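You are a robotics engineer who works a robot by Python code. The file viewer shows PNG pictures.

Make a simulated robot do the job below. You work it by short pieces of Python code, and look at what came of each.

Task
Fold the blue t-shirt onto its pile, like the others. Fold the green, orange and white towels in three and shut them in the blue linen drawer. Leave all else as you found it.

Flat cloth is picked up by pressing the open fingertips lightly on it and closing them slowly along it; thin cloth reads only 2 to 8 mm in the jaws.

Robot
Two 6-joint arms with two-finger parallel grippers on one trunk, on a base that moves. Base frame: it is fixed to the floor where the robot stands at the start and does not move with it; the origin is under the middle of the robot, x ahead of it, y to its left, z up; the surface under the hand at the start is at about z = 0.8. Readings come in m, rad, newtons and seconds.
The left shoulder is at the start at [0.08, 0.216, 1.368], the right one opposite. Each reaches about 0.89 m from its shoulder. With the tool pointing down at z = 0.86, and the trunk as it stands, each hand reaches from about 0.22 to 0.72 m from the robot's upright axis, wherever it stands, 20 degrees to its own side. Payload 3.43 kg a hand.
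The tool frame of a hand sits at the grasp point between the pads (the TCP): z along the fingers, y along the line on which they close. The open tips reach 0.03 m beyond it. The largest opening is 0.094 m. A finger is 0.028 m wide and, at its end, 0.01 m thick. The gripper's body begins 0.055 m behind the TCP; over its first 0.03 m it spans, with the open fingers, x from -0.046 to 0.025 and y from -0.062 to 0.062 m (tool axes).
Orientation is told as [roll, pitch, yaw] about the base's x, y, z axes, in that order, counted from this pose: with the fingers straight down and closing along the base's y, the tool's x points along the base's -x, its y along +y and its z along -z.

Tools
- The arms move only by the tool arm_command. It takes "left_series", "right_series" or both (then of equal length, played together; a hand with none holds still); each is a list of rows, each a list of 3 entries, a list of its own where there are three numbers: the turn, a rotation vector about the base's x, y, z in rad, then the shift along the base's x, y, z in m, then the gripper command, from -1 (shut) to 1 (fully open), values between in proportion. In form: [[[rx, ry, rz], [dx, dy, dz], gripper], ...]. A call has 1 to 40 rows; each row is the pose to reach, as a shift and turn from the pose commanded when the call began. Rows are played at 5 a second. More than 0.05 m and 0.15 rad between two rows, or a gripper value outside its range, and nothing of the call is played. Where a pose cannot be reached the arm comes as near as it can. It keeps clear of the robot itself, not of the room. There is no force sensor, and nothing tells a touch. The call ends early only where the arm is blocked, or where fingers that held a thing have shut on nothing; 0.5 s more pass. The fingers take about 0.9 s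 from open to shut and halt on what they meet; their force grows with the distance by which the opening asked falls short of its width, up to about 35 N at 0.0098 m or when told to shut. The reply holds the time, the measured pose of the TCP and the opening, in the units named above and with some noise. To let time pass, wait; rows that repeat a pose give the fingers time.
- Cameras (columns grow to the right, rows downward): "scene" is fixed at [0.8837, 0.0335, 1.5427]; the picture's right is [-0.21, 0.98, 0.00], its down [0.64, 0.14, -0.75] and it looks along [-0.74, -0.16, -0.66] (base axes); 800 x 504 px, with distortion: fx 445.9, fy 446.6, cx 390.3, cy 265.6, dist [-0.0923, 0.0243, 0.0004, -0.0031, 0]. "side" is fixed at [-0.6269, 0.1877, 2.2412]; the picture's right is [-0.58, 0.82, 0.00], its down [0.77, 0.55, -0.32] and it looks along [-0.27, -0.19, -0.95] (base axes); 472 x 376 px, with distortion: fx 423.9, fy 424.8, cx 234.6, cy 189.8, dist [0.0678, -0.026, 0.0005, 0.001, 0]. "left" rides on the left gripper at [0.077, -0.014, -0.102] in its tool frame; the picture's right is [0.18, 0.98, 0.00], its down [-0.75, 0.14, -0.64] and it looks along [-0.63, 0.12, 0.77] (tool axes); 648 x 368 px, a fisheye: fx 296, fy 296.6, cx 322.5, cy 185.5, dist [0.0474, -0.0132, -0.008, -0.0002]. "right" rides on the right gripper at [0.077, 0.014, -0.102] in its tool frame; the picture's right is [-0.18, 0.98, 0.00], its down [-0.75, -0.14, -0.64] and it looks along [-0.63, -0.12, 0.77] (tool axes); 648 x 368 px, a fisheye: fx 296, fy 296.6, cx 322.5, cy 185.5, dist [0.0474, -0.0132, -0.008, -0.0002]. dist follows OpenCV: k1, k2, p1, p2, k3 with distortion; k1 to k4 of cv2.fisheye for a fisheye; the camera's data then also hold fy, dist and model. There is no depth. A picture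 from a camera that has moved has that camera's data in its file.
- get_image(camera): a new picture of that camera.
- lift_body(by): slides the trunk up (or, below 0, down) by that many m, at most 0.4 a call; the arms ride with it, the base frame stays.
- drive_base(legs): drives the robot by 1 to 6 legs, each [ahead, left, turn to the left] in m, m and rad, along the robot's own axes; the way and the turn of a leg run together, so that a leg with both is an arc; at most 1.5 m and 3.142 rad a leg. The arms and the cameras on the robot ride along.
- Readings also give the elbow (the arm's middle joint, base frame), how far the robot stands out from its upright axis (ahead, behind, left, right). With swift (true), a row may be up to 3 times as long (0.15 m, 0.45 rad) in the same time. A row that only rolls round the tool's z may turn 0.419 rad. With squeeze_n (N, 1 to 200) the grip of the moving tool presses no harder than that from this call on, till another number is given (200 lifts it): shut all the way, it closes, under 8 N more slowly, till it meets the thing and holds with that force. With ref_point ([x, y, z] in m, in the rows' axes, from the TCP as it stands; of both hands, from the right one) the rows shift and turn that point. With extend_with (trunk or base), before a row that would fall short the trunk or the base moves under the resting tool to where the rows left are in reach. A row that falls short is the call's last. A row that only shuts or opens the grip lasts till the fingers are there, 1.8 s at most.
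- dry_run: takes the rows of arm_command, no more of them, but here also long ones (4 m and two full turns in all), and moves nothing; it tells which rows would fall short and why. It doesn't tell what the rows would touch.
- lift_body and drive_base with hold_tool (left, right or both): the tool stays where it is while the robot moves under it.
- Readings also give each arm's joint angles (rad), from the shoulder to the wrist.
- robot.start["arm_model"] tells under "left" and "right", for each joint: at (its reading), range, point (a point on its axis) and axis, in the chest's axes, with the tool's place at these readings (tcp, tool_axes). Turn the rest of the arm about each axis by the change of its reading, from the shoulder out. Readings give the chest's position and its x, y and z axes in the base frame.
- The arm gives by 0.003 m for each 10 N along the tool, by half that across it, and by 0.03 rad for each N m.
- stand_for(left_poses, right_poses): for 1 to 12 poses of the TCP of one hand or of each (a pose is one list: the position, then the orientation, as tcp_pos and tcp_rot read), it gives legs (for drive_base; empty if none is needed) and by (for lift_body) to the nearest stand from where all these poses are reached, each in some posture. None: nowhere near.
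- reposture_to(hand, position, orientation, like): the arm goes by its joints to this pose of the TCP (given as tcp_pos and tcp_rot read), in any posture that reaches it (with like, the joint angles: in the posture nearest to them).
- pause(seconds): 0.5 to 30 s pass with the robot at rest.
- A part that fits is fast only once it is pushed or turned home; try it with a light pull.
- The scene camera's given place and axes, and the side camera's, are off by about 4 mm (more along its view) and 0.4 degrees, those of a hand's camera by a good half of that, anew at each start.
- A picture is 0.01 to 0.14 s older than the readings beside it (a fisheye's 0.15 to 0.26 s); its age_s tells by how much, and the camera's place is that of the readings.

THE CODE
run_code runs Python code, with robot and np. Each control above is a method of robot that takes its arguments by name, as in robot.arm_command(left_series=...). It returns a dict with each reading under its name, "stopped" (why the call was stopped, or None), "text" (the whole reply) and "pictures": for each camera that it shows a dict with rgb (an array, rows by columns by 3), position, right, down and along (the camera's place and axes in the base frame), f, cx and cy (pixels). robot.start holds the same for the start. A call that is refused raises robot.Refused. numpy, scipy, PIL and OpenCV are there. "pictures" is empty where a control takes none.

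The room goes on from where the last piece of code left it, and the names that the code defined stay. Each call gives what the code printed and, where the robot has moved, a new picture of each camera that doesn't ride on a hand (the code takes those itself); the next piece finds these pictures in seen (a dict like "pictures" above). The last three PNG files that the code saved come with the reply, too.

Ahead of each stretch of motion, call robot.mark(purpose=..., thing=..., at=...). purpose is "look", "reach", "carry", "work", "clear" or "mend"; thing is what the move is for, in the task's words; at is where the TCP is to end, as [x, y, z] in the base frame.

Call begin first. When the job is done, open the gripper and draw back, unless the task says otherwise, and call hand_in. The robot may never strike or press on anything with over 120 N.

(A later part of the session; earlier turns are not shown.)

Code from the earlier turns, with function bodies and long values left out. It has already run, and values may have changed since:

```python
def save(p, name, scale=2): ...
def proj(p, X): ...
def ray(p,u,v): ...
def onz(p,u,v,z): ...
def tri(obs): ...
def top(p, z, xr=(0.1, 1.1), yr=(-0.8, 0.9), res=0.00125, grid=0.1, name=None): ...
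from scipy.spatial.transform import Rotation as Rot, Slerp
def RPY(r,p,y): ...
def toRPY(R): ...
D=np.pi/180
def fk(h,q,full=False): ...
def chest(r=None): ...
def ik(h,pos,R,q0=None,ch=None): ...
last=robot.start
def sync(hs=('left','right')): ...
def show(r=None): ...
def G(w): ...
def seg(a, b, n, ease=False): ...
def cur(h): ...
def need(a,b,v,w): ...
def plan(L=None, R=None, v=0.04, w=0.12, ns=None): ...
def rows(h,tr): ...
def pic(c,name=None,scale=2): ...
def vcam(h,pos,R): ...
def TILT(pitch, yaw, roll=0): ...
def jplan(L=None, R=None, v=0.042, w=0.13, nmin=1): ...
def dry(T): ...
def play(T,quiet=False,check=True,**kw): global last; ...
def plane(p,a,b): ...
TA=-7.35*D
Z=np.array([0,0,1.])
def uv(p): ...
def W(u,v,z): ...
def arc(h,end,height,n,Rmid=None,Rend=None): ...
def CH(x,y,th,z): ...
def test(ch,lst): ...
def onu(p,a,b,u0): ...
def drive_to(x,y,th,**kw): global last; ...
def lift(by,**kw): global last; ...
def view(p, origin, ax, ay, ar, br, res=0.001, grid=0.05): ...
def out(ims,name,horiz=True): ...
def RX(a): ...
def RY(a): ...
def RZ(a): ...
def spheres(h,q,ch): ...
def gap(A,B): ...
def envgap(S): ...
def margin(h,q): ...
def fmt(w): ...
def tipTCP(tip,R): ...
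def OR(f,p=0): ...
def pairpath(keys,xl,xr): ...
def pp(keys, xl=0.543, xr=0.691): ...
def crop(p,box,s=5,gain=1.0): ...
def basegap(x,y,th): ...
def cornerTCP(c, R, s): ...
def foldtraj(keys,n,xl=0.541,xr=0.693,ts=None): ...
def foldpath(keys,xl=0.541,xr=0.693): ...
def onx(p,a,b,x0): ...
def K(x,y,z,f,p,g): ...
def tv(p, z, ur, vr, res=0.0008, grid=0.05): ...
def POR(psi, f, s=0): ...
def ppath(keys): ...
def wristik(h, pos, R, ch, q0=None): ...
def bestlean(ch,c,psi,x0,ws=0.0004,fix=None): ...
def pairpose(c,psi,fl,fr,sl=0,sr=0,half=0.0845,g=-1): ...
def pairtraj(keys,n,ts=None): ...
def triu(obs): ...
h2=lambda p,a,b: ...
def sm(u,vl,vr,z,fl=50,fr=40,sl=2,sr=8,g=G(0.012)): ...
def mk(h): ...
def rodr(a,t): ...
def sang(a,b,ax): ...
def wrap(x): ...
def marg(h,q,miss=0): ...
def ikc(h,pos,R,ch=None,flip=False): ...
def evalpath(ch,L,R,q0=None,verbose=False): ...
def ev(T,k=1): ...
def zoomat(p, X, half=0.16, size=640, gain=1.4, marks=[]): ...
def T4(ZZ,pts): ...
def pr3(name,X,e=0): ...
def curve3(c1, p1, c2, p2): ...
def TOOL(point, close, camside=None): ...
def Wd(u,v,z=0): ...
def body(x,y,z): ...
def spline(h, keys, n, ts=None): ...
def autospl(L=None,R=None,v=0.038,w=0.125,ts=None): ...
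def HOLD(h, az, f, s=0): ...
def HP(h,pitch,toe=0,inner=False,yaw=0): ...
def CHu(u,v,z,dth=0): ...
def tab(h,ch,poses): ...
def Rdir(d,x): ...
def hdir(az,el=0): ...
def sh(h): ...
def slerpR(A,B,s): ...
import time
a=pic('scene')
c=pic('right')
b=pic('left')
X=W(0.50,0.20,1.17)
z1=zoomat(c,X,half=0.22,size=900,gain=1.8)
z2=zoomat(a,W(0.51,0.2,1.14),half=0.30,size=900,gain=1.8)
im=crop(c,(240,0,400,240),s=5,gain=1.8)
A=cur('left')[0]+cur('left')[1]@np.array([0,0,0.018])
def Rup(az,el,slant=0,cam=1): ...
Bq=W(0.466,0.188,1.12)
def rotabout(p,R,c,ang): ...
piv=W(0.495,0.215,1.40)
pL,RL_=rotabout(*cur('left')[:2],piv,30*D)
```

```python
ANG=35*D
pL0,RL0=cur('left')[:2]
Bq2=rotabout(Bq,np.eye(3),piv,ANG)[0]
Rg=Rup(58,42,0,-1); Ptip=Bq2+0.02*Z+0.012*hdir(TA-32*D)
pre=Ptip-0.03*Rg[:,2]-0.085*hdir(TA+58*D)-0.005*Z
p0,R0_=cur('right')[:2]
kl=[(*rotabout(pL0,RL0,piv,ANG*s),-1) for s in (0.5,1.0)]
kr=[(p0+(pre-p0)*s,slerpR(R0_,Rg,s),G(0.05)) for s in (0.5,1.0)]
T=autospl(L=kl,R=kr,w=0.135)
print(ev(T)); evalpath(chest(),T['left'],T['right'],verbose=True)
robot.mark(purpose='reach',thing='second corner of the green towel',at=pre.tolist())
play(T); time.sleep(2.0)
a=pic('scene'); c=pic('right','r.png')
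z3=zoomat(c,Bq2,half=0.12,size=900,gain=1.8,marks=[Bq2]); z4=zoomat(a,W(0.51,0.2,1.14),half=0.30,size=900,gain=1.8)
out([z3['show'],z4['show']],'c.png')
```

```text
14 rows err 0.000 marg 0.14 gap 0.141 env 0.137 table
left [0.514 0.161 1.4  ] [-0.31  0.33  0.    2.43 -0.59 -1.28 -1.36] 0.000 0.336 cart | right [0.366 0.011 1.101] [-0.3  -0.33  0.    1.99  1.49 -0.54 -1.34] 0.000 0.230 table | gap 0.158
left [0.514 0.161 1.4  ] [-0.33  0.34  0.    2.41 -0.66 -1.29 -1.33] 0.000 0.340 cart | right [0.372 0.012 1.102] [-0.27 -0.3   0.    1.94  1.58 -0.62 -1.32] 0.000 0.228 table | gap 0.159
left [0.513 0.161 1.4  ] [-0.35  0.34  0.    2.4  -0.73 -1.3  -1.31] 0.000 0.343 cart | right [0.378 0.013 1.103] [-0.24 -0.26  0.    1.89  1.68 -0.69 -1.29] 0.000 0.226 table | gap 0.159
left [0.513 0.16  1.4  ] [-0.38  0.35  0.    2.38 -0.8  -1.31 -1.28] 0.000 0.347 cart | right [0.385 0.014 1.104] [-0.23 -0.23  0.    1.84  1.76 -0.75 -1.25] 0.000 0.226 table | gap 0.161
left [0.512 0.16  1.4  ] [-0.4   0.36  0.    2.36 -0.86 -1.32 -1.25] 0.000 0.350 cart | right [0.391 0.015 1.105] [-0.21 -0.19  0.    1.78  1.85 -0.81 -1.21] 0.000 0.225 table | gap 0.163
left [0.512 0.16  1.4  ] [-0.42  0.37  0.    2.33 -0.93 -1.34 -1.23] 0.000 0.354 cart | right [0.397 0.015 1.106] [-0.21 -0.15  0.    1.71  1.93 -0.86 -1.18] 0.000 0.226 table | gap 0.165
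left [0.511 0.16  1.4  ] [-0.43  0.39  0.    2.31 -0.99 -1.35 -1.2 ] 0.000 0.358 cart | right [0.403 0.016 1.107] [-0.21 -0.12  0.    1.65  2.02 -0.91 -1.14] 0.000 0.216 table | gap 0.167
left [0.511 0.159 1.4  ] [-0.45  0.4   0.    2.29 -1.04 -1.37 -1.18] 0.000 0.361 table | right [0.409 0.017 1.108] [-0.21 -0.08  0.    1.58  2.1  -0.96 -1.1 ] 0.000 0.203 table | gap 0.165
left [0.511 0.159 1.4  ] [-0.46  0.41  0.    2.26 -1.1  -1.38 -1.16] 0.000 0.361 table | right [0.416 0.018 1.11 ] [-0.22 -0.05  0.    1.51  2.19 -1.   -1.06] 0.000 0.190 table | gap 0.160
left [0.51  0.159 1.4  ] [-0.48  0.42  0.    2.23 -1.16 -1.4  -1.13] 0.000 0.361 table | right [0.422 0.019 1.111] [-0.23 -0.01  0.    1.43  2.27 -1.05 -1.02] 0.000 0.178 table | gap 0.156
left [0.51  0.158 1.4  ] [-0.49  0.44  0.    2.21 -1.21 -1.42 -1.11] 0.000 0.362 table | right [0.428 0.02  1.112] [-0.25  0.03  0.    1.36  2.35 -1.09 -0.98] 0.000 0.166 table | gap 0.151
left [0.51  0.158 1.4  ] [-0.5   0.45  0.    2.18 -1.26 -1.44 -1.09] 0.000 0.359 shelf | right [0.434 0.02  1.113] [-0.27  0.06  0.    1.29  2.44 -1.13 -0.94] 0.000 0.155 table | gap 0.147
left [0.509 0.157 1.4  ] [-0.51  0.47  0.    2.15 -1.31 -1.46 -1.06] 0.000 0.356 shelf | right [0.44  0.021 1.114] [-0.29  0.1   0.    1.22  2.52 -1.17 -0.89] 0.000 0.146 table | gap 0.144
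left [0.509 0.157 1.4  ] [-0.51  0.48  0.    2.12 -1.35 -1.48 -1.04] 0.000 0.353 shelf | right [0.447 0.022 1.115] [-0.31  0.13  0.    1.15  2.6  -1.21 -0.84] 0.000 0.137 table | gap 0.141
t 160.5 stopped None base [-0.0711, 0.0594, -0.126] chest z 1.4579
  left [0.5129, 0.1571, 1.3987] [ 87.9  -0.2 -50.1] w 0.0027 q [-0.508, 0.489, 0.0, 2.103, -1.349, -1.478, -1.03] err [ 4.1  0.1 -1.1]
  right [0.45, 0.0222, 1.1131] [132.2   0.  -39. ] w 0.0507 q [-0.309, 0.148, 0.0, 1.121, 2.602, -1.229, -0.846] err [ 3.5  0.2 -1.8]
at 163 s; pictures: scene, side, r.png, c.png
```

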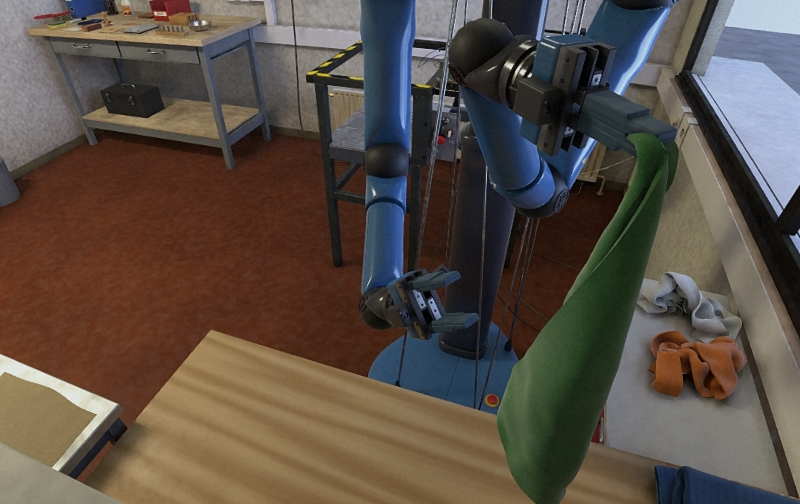

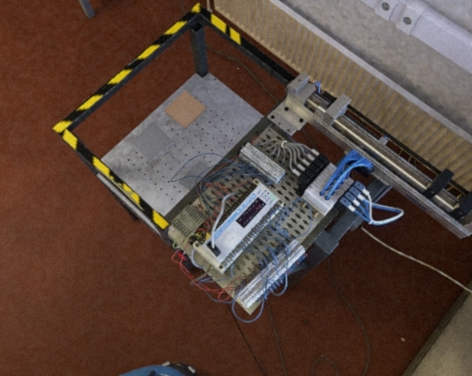

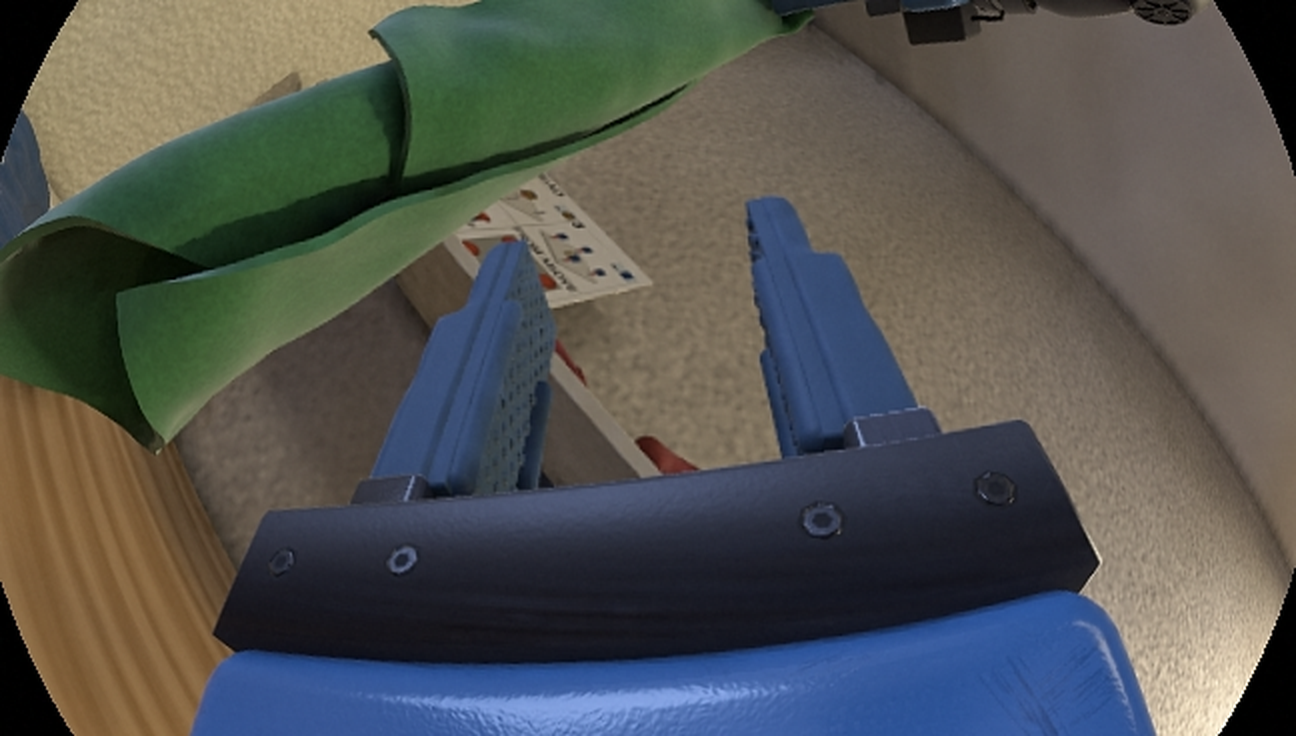

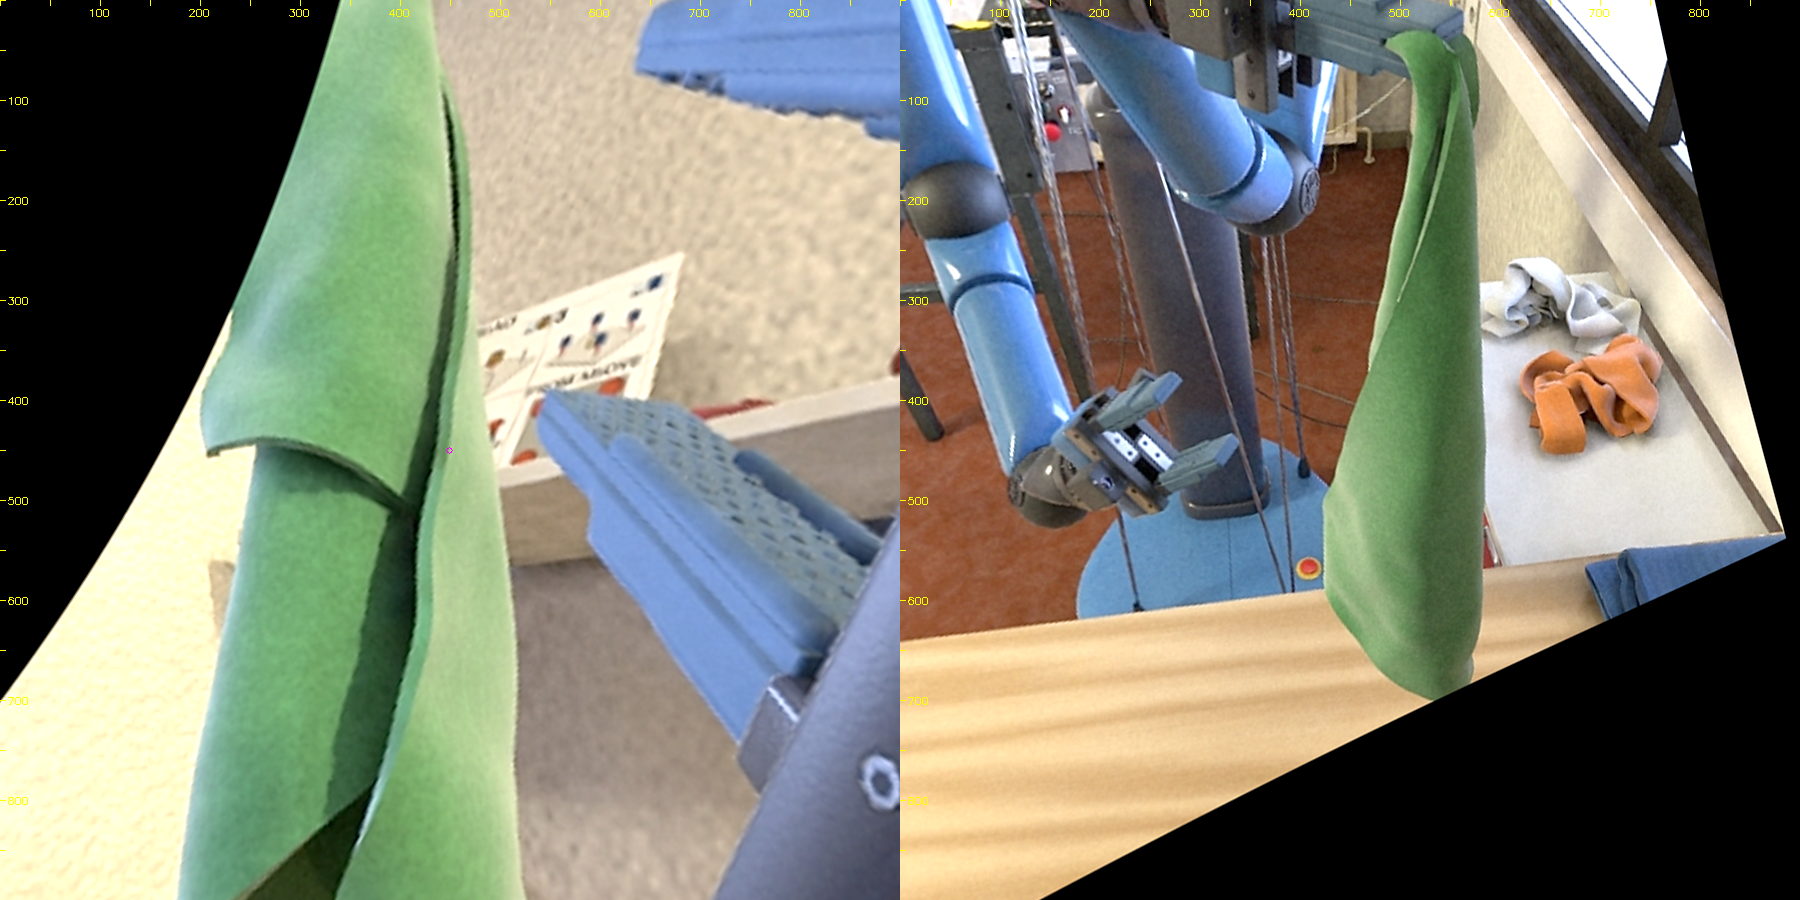

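```python
def camrot(p,c,ang,shift=np.zeros(3)):
    Q=Rot.from_rotvec(Z*ang).as_matrix(); q=dict(p)
    q['position']=c+Q@(np.array(p['position'])-c)+shift
    for k in ('right','down','along'): q[k]=Q@np.array(p[k])
    return q
R23=c; S23=a
c2=pic('right'); z5=zoomat(c2,Bq2,half=0.12,size=900,gain=1.8)
print(np.abs(z5['rgb'].astype(float)-z3['rgb']).mean())
for ang in (25,30,35):
    z1r=camrot(z1,piv,ang*D,np.array([0.001,0,0]))
    print(ang,triu([(z1r,417,523),(z3,210,455)]))
z6=zoomat(c2,onz(z3,210,455,1.125),half=0.07,size=900,gain=1.8)
out([z5['show'],z6['show']],'c.png')
print(np.r_[uv(np.array(c2['position'])),c2['position'][2]])
```

```text
12.054274485596707
25 (array([0.5568, 0.3955, 1.1917]), array([ -3.4,  14.5,   8.1, -19.7]))
30 (array([0.5301, 0.3547, 1.1759]), array([ -2.2,  14.5,   7.1, -20.4]))
35 (array([0.5137, 0.3293, 1.1661]), array([ -1.4,  14.8,   6.7, -21.3]))
[0.3328 0.0463 1.0541]
at 164 s; pictures: c.png
```

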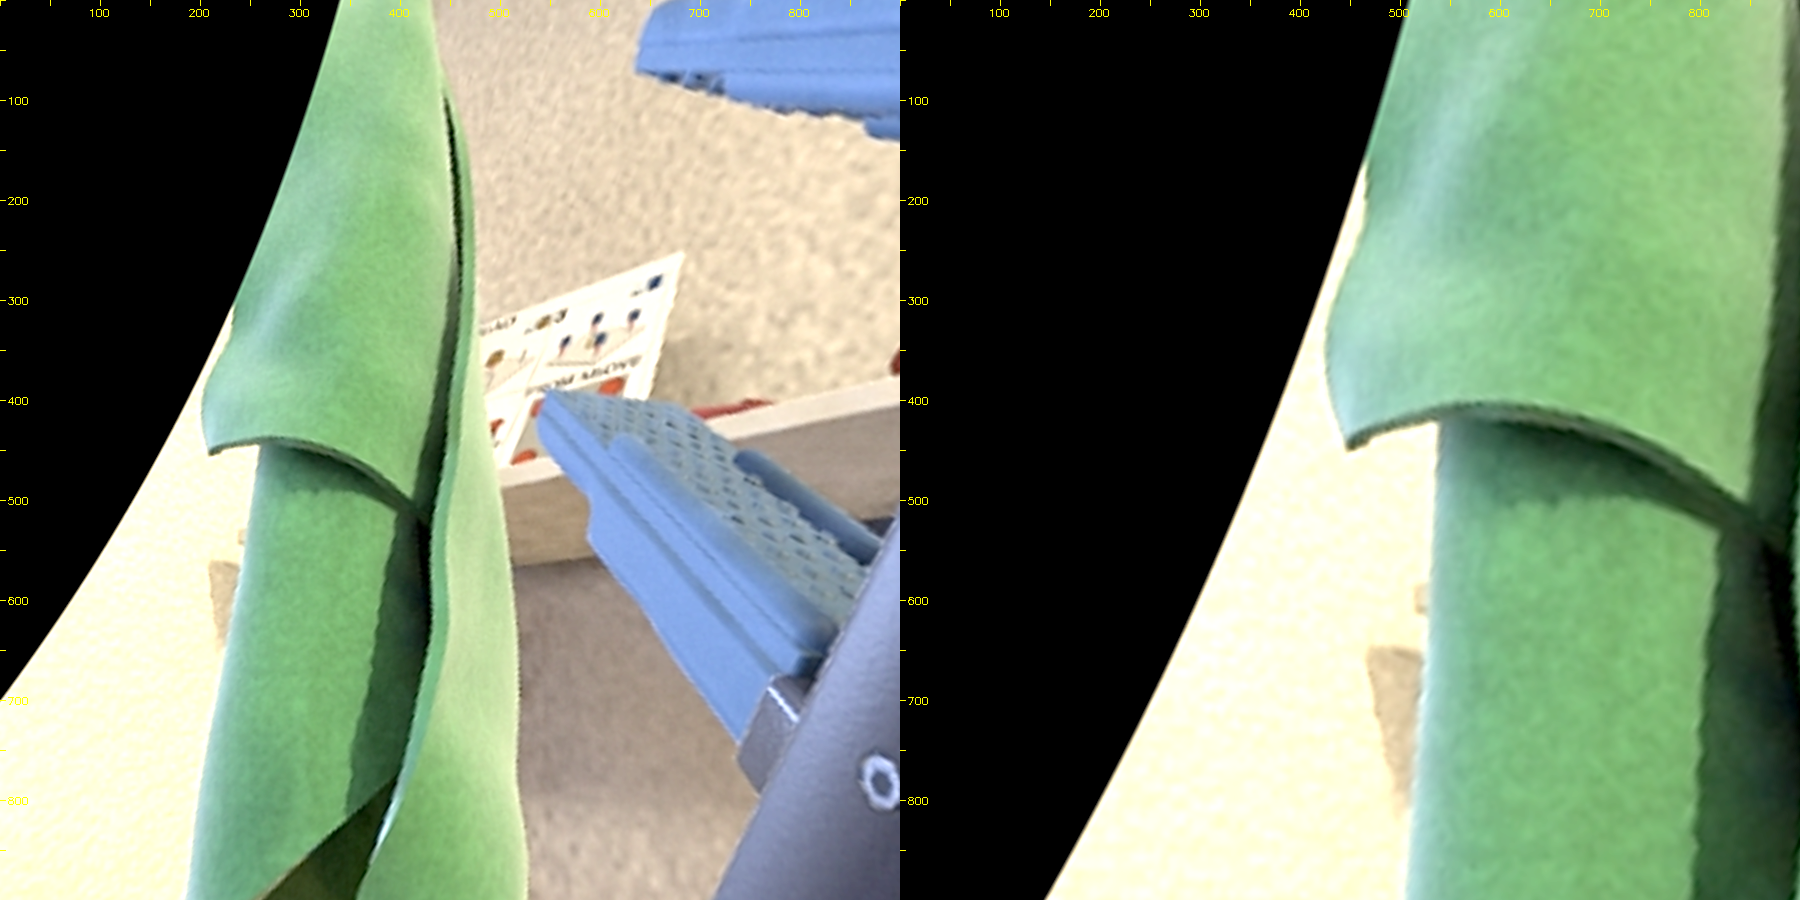

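```python
a=pic('scene'); c=pic('right'); b=pic('left','l.png')
z5=zoomat(c,Bq2,half=0.12,size=900,gain=1.8)
d=ray(z5,211,454); o=np.array(z5['position'])
A=cur('left')[0]+cur('left')[1]@np.array([0,0,0.018]); print('A',uv(A),A[2])
pts=[o+d*t for t in (0.17,0.19,0.21,0.23,0.25,0.27)]
for p in pts: print(np.round(np.r_[uv(p),p[2],np.linalg.norm(p-A)],3))
z7=zoomat(a,pts[2],half=0.12,size=900,gain=2.0,marks=pts)
out([z5['show'],z7['show']],'c.png')
for ang in (0,10,15):
    z1r=camrot(z1,piv,ang*D,np.array([0.001,0,0]))
    print(ang,triu([(z1r,417,523),(z5,211,454)]))
```

```text
A [0.4968 0.234 ] 1.3992174122353425
[0.42  0.184 1.104 0.309]
[0.43  0.2   1.11  0.299]
[0.44  0.216 1.116 0.29 ]
[0.45  0.232 1.121 0.282]
[0.461 0.248 1.127 0.275]
[0.471 0.264 1.133 0.269]
0 (array([0.3445, 0.0637, 1.0586]), array([ -2.4, -12.7,  14.4,  73.3]))
10 (array([ 0.1878, -0.2069,  0.955 ]), array([-10417., -10523., -10211., -10454.]))
15 (array([0.643 , 0.507 , 1.2381]), array([-16.5,  14.1,  24.9, -16.9]))
at 164 s; pictures: l.png, c.png
```

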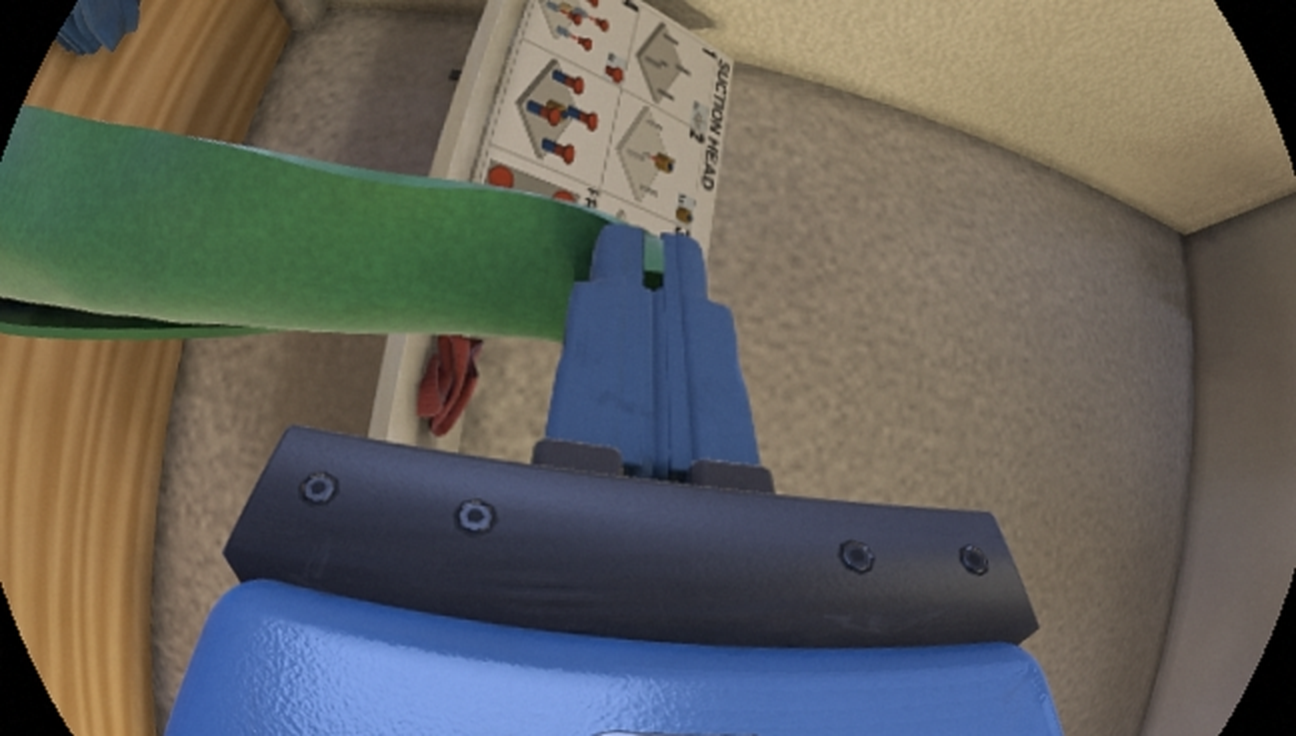

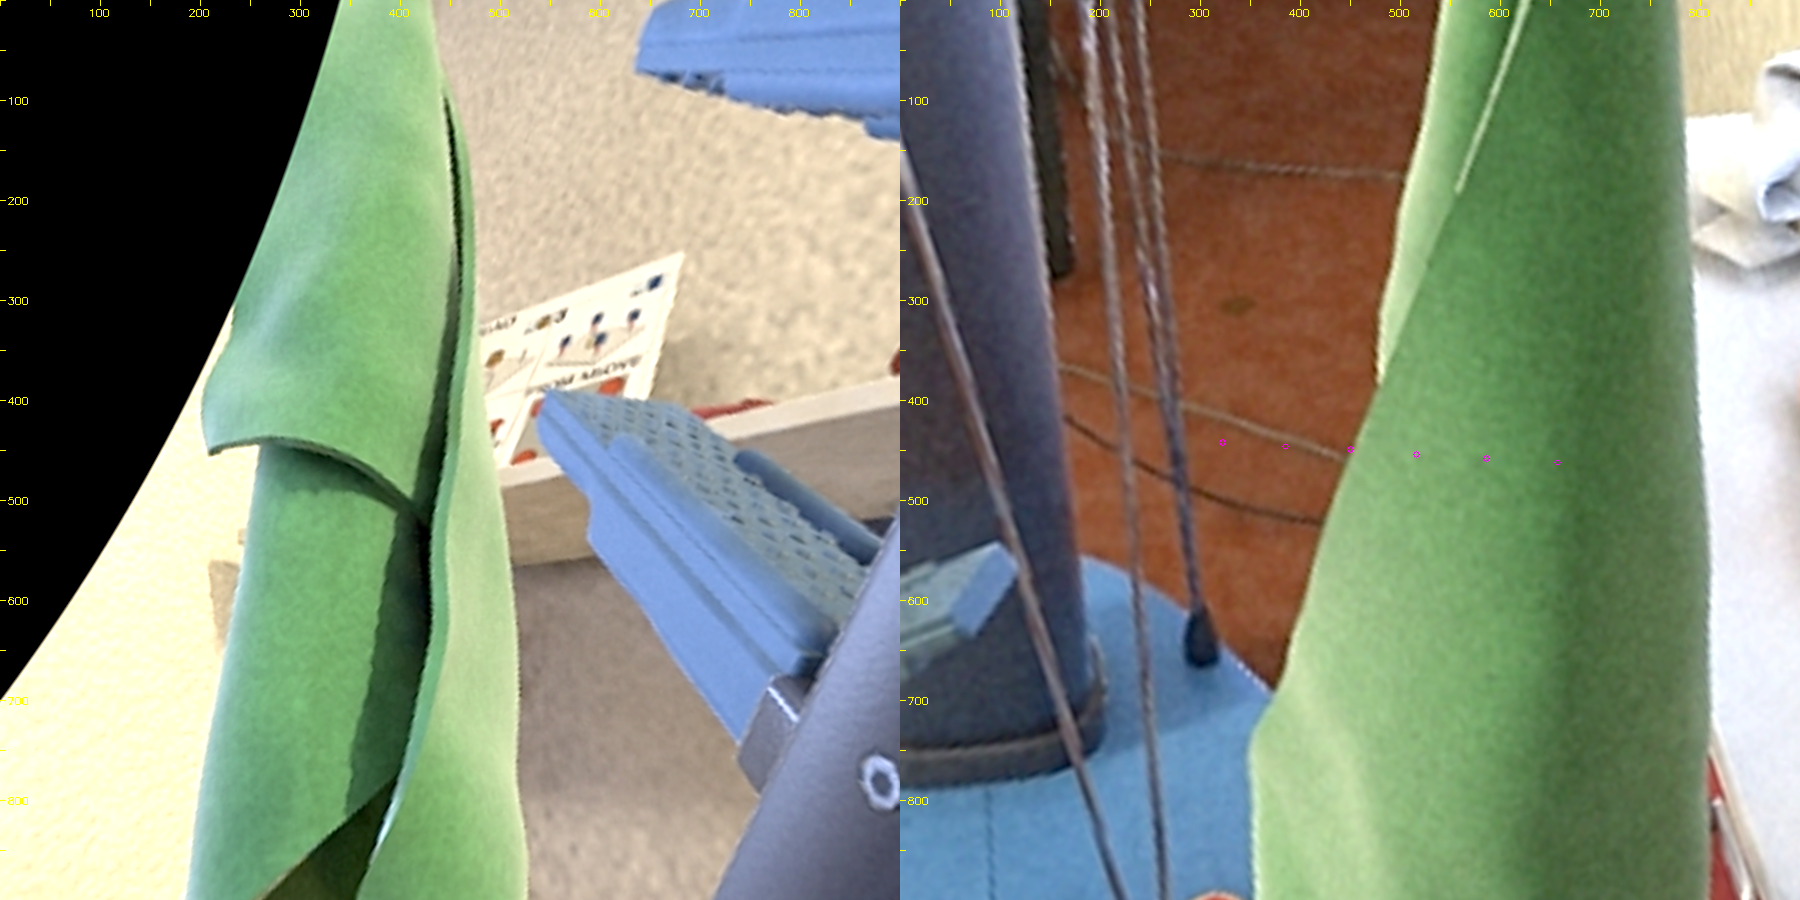

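```python
Bq3=o+d*0.24; zA=z5
rgt=hdir(TA-32*D)
Ptip=Bq3+0.022*Z+0.013*rgt
pre=Ptip-0.03*Rg[:,2]-0.065*hdir(TA+58*D)-0.004*Z
T=plan(R=[(pre,Rg,G(0.05))],v=0.03); print(ev(T))
tab('right',chest(),[('g',Ptip-0.03*Rg[:,2],Rg)])
robot.mark(purpose='reach',thing='second corner of the green towel',at=pre.tolist())
play(T); time.sleep(0.5)
a=pic('scene'); c=pic('right','r.png')
zB=zoomat(c,Bq3,half=0.10,size=900,gain=1.8,marks=[Bq3]); z7=zoomat(a,Bq3,half=0.12,size=900,gain=2.0,marks=[Bq3])
out([zB['show'],z7['show']],'c.png')
```

```text
3 rows err 0.000 marg 0.13 gap 0.088 env 0.141 table
  g        [-0.59  0.37  0.    0.85  2.8  -1.16 -1.13] miss 0.000 marg 0.06 env 0.146 table | flip [-0.34  1.16  2.01] 0.38
t 165.3 stopped None base [-0.0711, 0.0594, -0.126] chest z 1.4579
  left [0.5125, 0.1567, 1.3989] [ 87.9  -0.2 -50.2] w 0.0027 q [-0.508, 0.489, 0.0, 2.103, -1.349, -1.478, -1.03] err [ 3.7 -0.3 -0.9]
  right [0.4399, 0.1043, 1.1208] [132.2   0.  -39.1] w 0.0507 q [-0.518, 0.182, 0.0, 1.105, 2.735, -1.121, -1.033] err [ 2.7  0.1 -1.5]
at 166 s; pictures: scene, side, r.png, c.png
```

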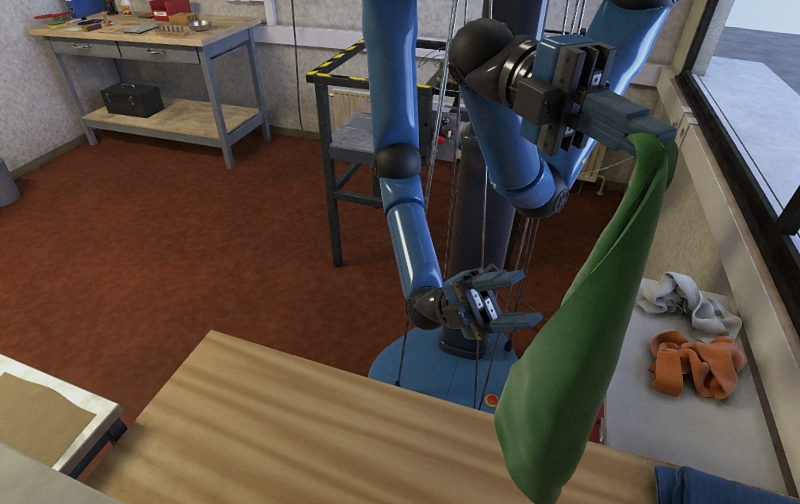

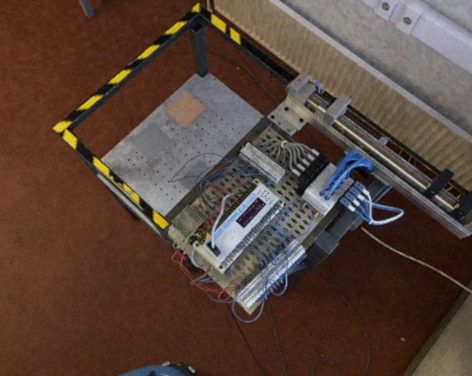

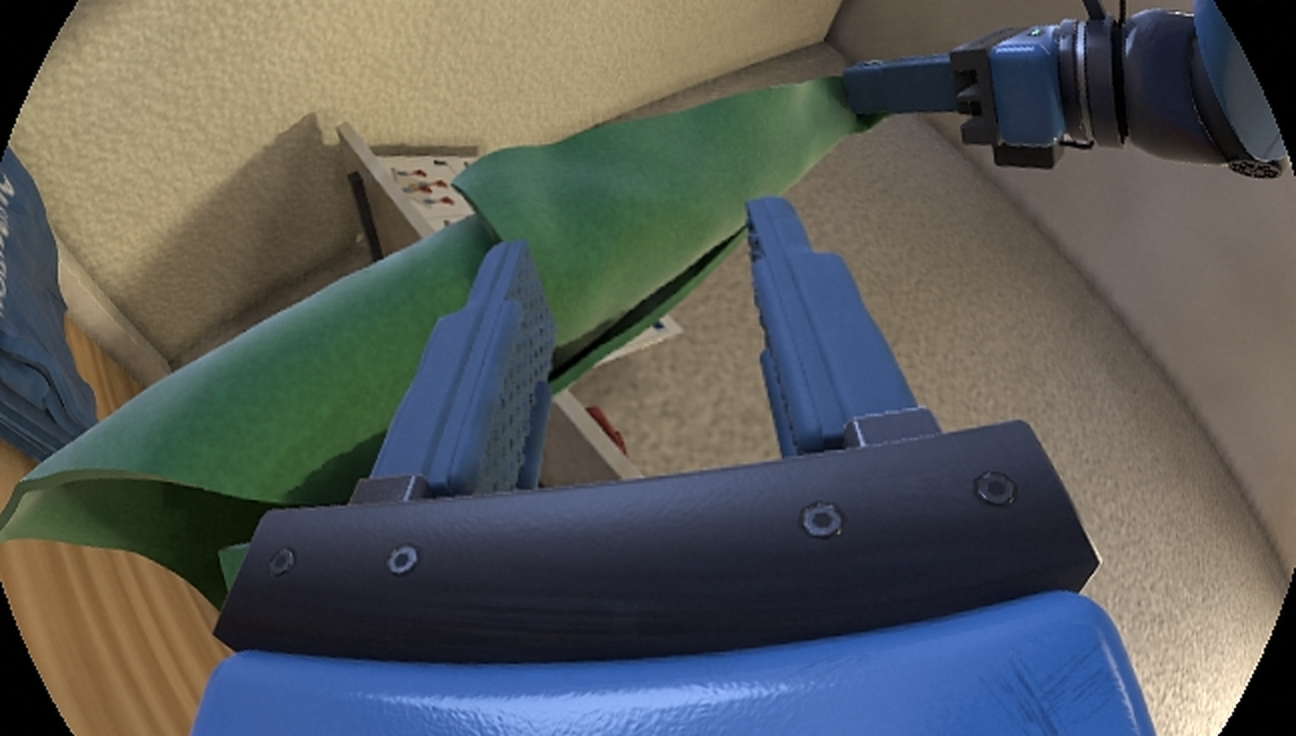

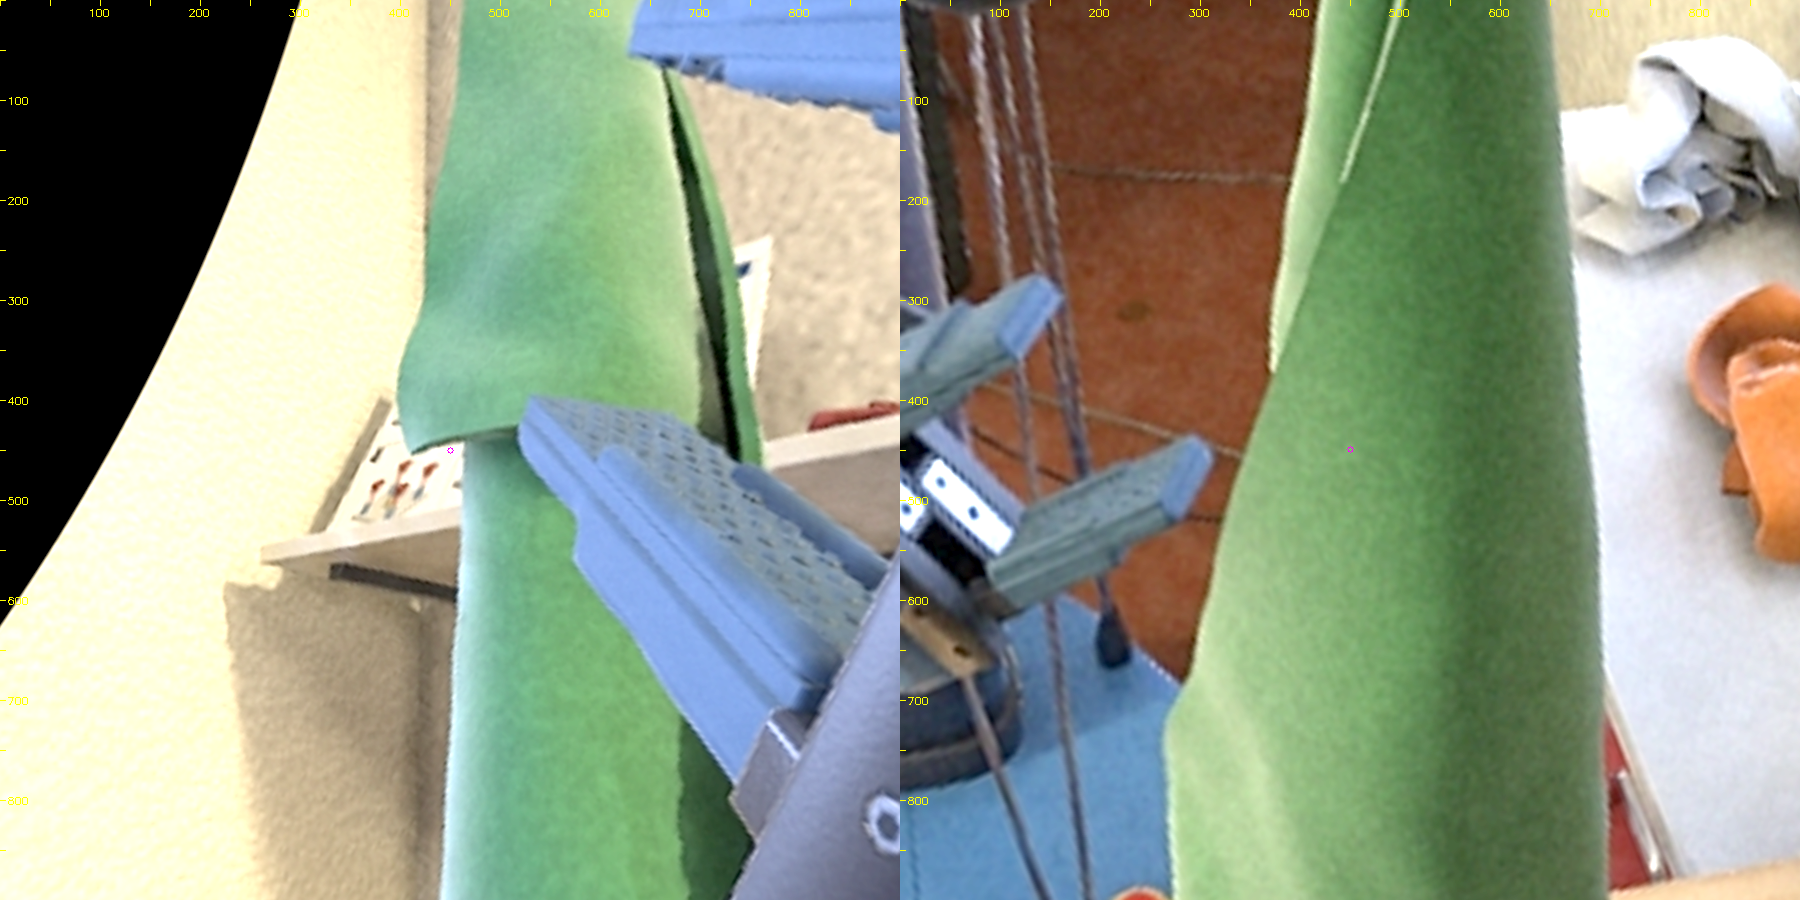

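```python
print(triu([(zA,211,454),(zB,414,454)]))
print(triu([(zA,201,402),(zB,398,385)]))
print('fold behind',triu([(zA,258,470),(zB,463,470)]))
R24=c
zt=zoomat(c,A,half=0.09,size=700,gain=1.8); zs=zoomat(a,A,half=0.09,size=700,gain=1.8)
out([zt['show'],zs['show']],'c.png')
# lower edge by epipolar match
EA=[(211,454),(235,444),(260,441),(290,444),(320,452),(350,468),(380,488),(410,510)]
EB=[(414,454),(435,446),(465,439),(490,435),(515,432)]
for e in EA:
    dd=ray(zA,*e); oo=np.array(zA['position'])
    ts=np.linspace(0.2,0.32,61); pp=np.array([proj(zB,oo+dd*t) for t in ts]).reshape(-1,2)
    yb=np.interp(pp[:,0],[x for x,y in EB],[y for x,y in EB],left=np.nan,right=np.nan)
    print(e,[ (round(t,3),int(p[0]),int(p[1])) for t,p in zip(ts[::10],pp[::10])])
```

```text
(array([0.4703, 0.2634, 1.1324]), array([ 0.1,  1.1, -0. , -1.4]))
(array([0.4658, 0.2653, 1.15  ]), array([ 0.,  0., -0., -0.]))
fold behind (array([0.4866, 0.2602, 1.1308]), array([-0. , -1. ,  0.1,  1.2]))
(211, 454) [(np.float64(0.2), 520, 446), (np.float64(0.22), 480, 448), (np.float64(0.24), 449, 449), (np.float64(0.26), 423, 450), (np.float64(0.28), 402, 451), (np.float64(0.3), 383, 452), (np.float64(0.32), 368, 453)]
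(235, 444) [(np.float64(0.2), 548, 433), (np.float64(0.22), 509, 435), (np.float64(0.24), 478, 436), (np.float64(0.26), 452, 438), (np.float64(0.28), 430, 439), (np.float64(0.3), 412, 440), (np.float64(0.32), 396, 441)]
(260, 441) [(np.float64(0.2), 579, 429), (np.float64(0.22), 539, 431), (np.float64(0.24), 507, 433), (np.float64(0.26), 481, 434), (np.float64(0.28), 460, 436), (np.float64(0.3), 441, 436), (np.float64(0.32), 425, 437)]
(290, 444) [(np.float64(0.2), 615, 434), (np.float64(0.22), 575, 436), (np.float64(0.24), 543, 437), (np.float64(0.26), 517, 439), (np.float64(0.28), 495, 440), (np.float64(0.3), 476, 441), (np.float64(0.32), 460, 441)]
(320, 452) [(np.float64(0.2), 652, 445), (np.float64(0.22), 612, 447), (np.float64(0.24), 579, 448), (np.float64(0.26), 553, 449), (np.float64(0.28), 531, 450), (np.float64(0.3), 512, 451), (np.float64(0.32), 496, 452)]
(350, 468) [(np.float64(0.2), 689, 467), (np.float64(0.22), 649, 468), (np.float64(0.24), 616, 469), (np.float64(0.26), 589, 470), (np.float64(0.28), 567, 471), (np.float64(0.3), 548, 471), (np.float64(0.32), 531, 472)]
(380, 488) [(np.float64(0.2), 727, 494), (np.float64(0.22), 686, 495), (np.float64(0.24), 653, 495), (np.float64(0.26), 626, 496), (np.float64(0.28), 603, 496), (np.float64(0.3), 584, 497), (np.float64(0.32), 567, 497)]
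(410, 510) [(np.float64(0.2), 766, 524), (np.float64(0.22), 724, 524), (np.float64(0.24), 691, 524), (np.float64(0.26), 663, 524), (np.float64(0.28), 640, 524), (np.float64(0.3), 620, 524), (np.float64(0.32), 603, 524)]
at 166 s; pictures: c.png
```

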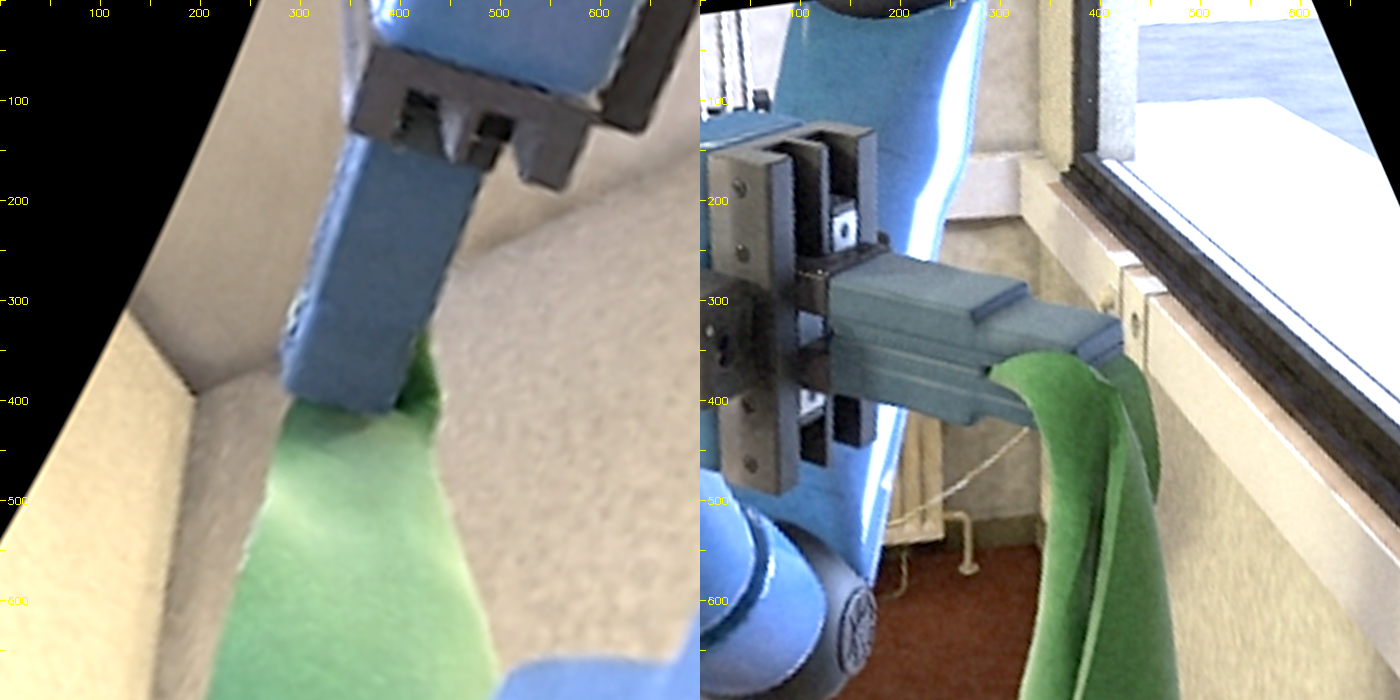

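```python
B=W(0.4703,0.2634,1.1324)
Rg=Rup(62,42,0,-1); f=Rg[:,2]; dirh=hdir(TA+62*D); rgt=hdir(TA-28*D)
Ptip=B+0.024*Z+0.008*rgt-0.003*dirh
gp=Ptip-0.03*f
T=autospl(R=[(gp-0.04*f,Rg,G(0.05)),(gp,Rg,G(0.05))],v=0.018); print(ev(T))
evalpath(chest(),None,T['right'],verbose=True)
robot.mark(purpose='reach',thing='second corner of the green towel',at=gp.tolist())
play(T); time.sleep(0.3)
c=pic('right','r.png'); a=pic('scene')
zC=zoomat(c,B,half=0.07,size=800,gain=1.8,marks=[B]); z7=zoomat(a,B,half=0.12,size=800,gain=2.0,marks=[B])
out([zC['show'],z7['show']],'c.png')
```

```text
6 rows err 0.000 marg 0.10 gap 0.090 env 0.129 table
Traceback (most recent call last):
  File "code102", line 6, in <module>
    evalpath(chest(),None,T['right'],verbose=True)
    ~~~~~~~~^^^^^^^^^^^^^^^^^^^^^^^^^^^^^^^^^^^^^^
  File "code73", line 18, in evalpath
    for a,b in zip(L,R):
               ~~~^^^^^
TypeError: 'NoneType' object is not iterable
at 166 s; pictures: none, as the robot has not moved
```

```python
robot.mark(purpose='reach',thing='second corner of the green towel',at=gp.tolist())
play(T); time.sleep(0.3)
c=pic('right','r.png'); a=pic('scene')
zC=zoomat(c,B,half=0.07,size=800,gain=1.8,marks=[B]); z7=zoomat(a,B,half=0.12,size=800,gain=2.0,marks=[B])
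out([zC['show'],z7['show']],'c.png')
```

```text
t 167.8 stopped None base [-0.0711, 0.0594, -0.126] chest z 1.4579
  left [0.5123, 0.157, 1.3989] [ 87.9  -0.3 -50.1] w 0.0027 q [-0.508, 0.489, 0.0, 2.103, -1.349, -1.478, -1.03] err [ 3.5 -0.  -0.9]
  right [0.4949, 0.1759, 1.1348] [ 1.321e+02  1.000e-01 -3.530e+01] w 0.0507 q [-0.595, 0.487, 0.0, 0.686, 2.761, -1.222, -1.091] err [ 2.9  0.1 -1.5]
at 169 s; pictures: scene, side, r.png, c.png
```

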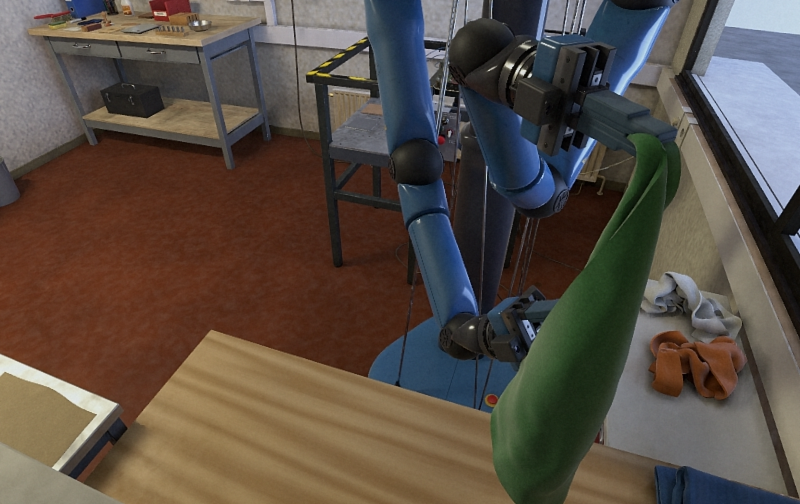

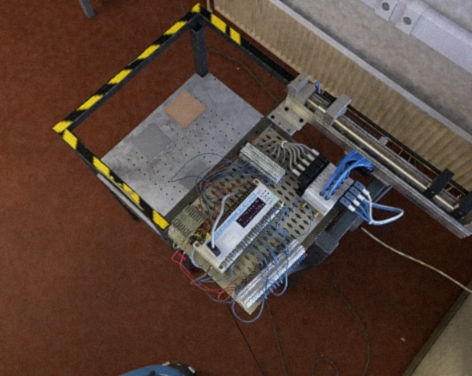

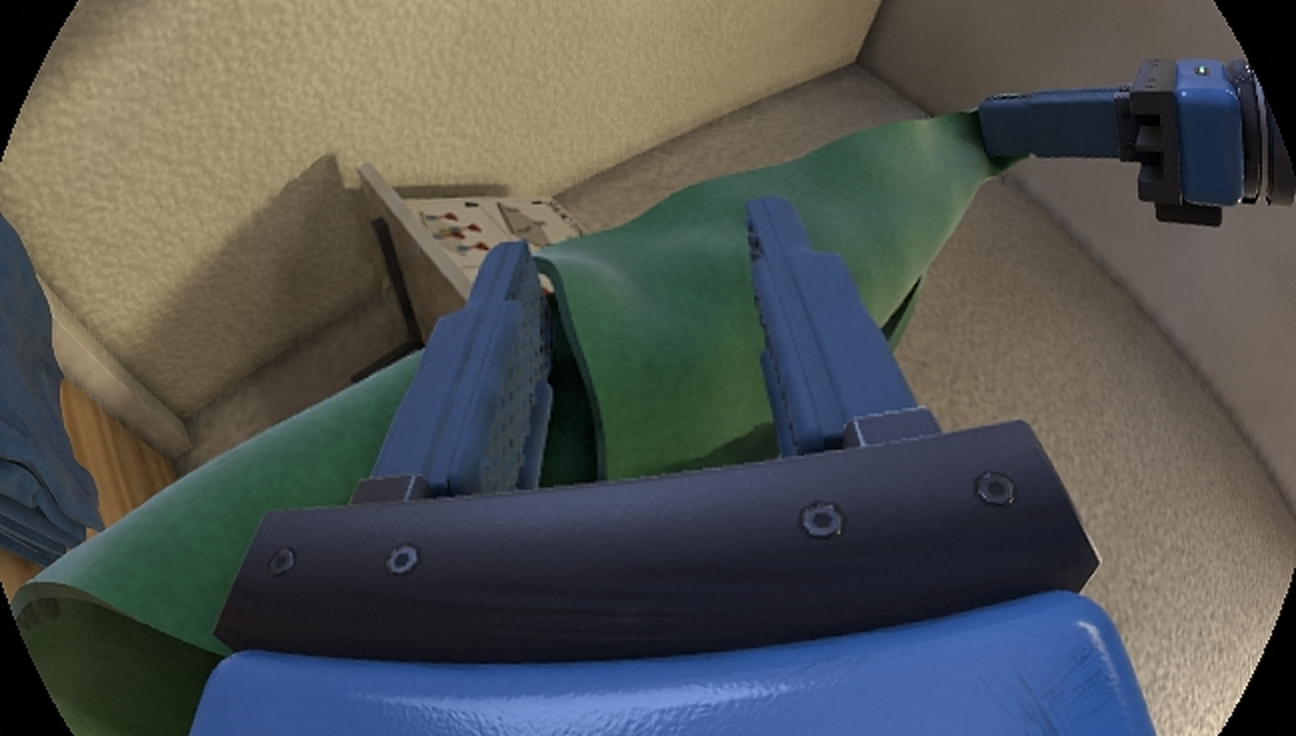

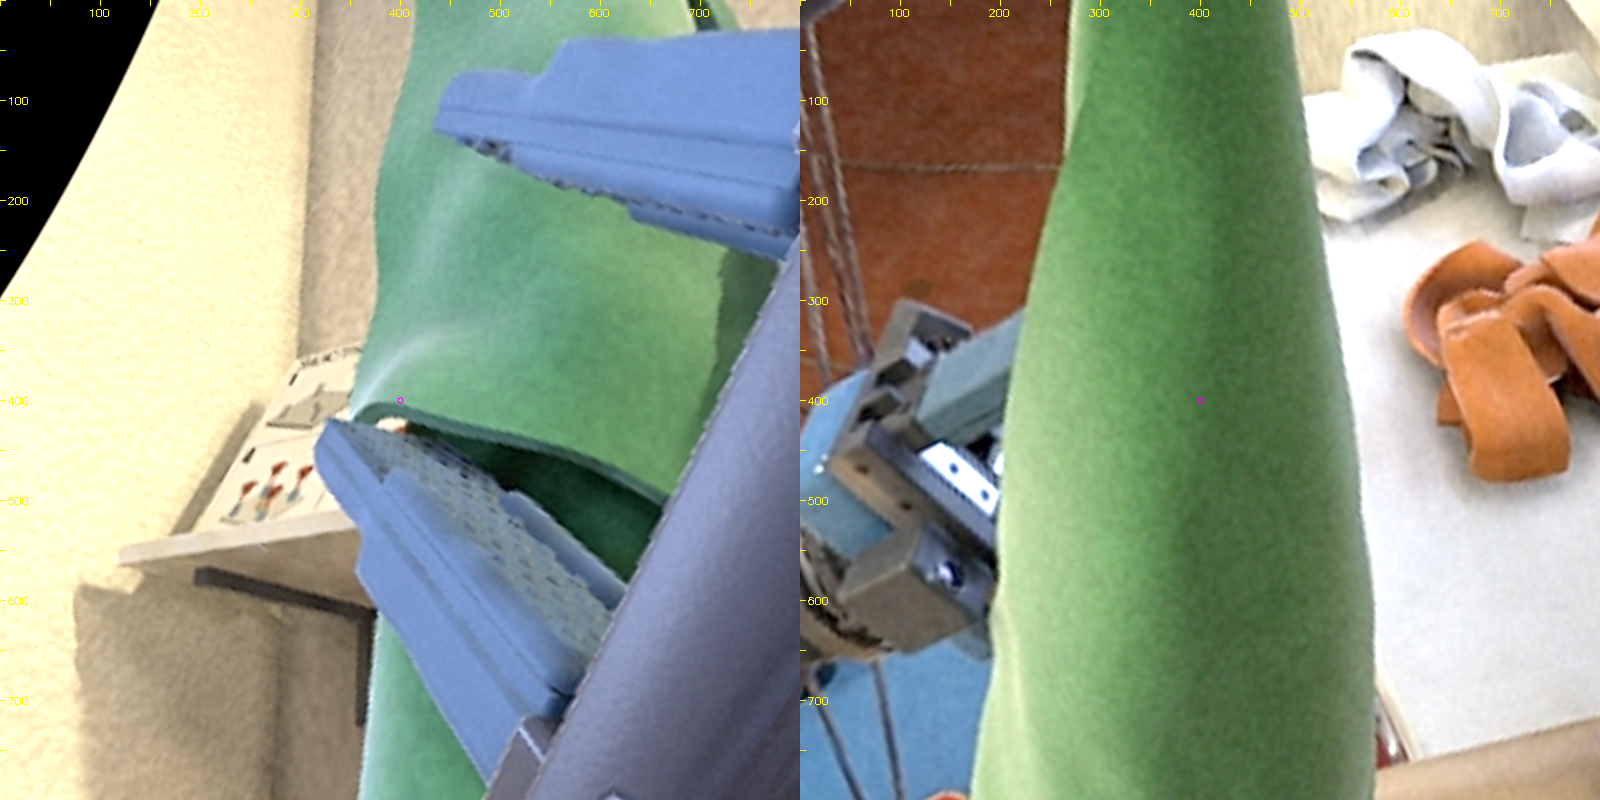

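```python
S25=a; R25=c
a=pic('scene'); c=pic('right'); b=pic('left')
zo=zoomat(S23,B,half=0.3,size=800,gain=1.8); zn=zoomat(a,B,half=0.3,size=800,gain=1.8)
mix=np.dstack([zo['rgb'][...,1],zn['rgb'][...,1],zn['rgb'][...,1]])
def toolpt(h,x,y,z):
    p=np.array(last[h+'_tcp_pos']); R=cur(h)[1]; return p+R@np.array([x,y,z])
mk=[toolpt('right',x,y,0.03) for x in (-0.014,0.014) for y in (-0.025,0.025)]
zC=zoomat(c,B,half=0.035,size=800,gain=1.8,marks=mk)
out([mix,zC['show']],'c.png')
zA2=zoomat(c,B+0.12*Z,half=0.2,size=800,gain=1.8,marks=[B,W(0.4658,0.2653,1.15)])
zB2=zoomat(R24,B+0.12*Z,half=0.2,size=800,gain=1.8,marks=[B,W(0.4658,0.2653,1.15)])
out([zA2['show'],zB2['show']],'d.png')
```

```text
at 169 s; pictures: c.png, d.png
```

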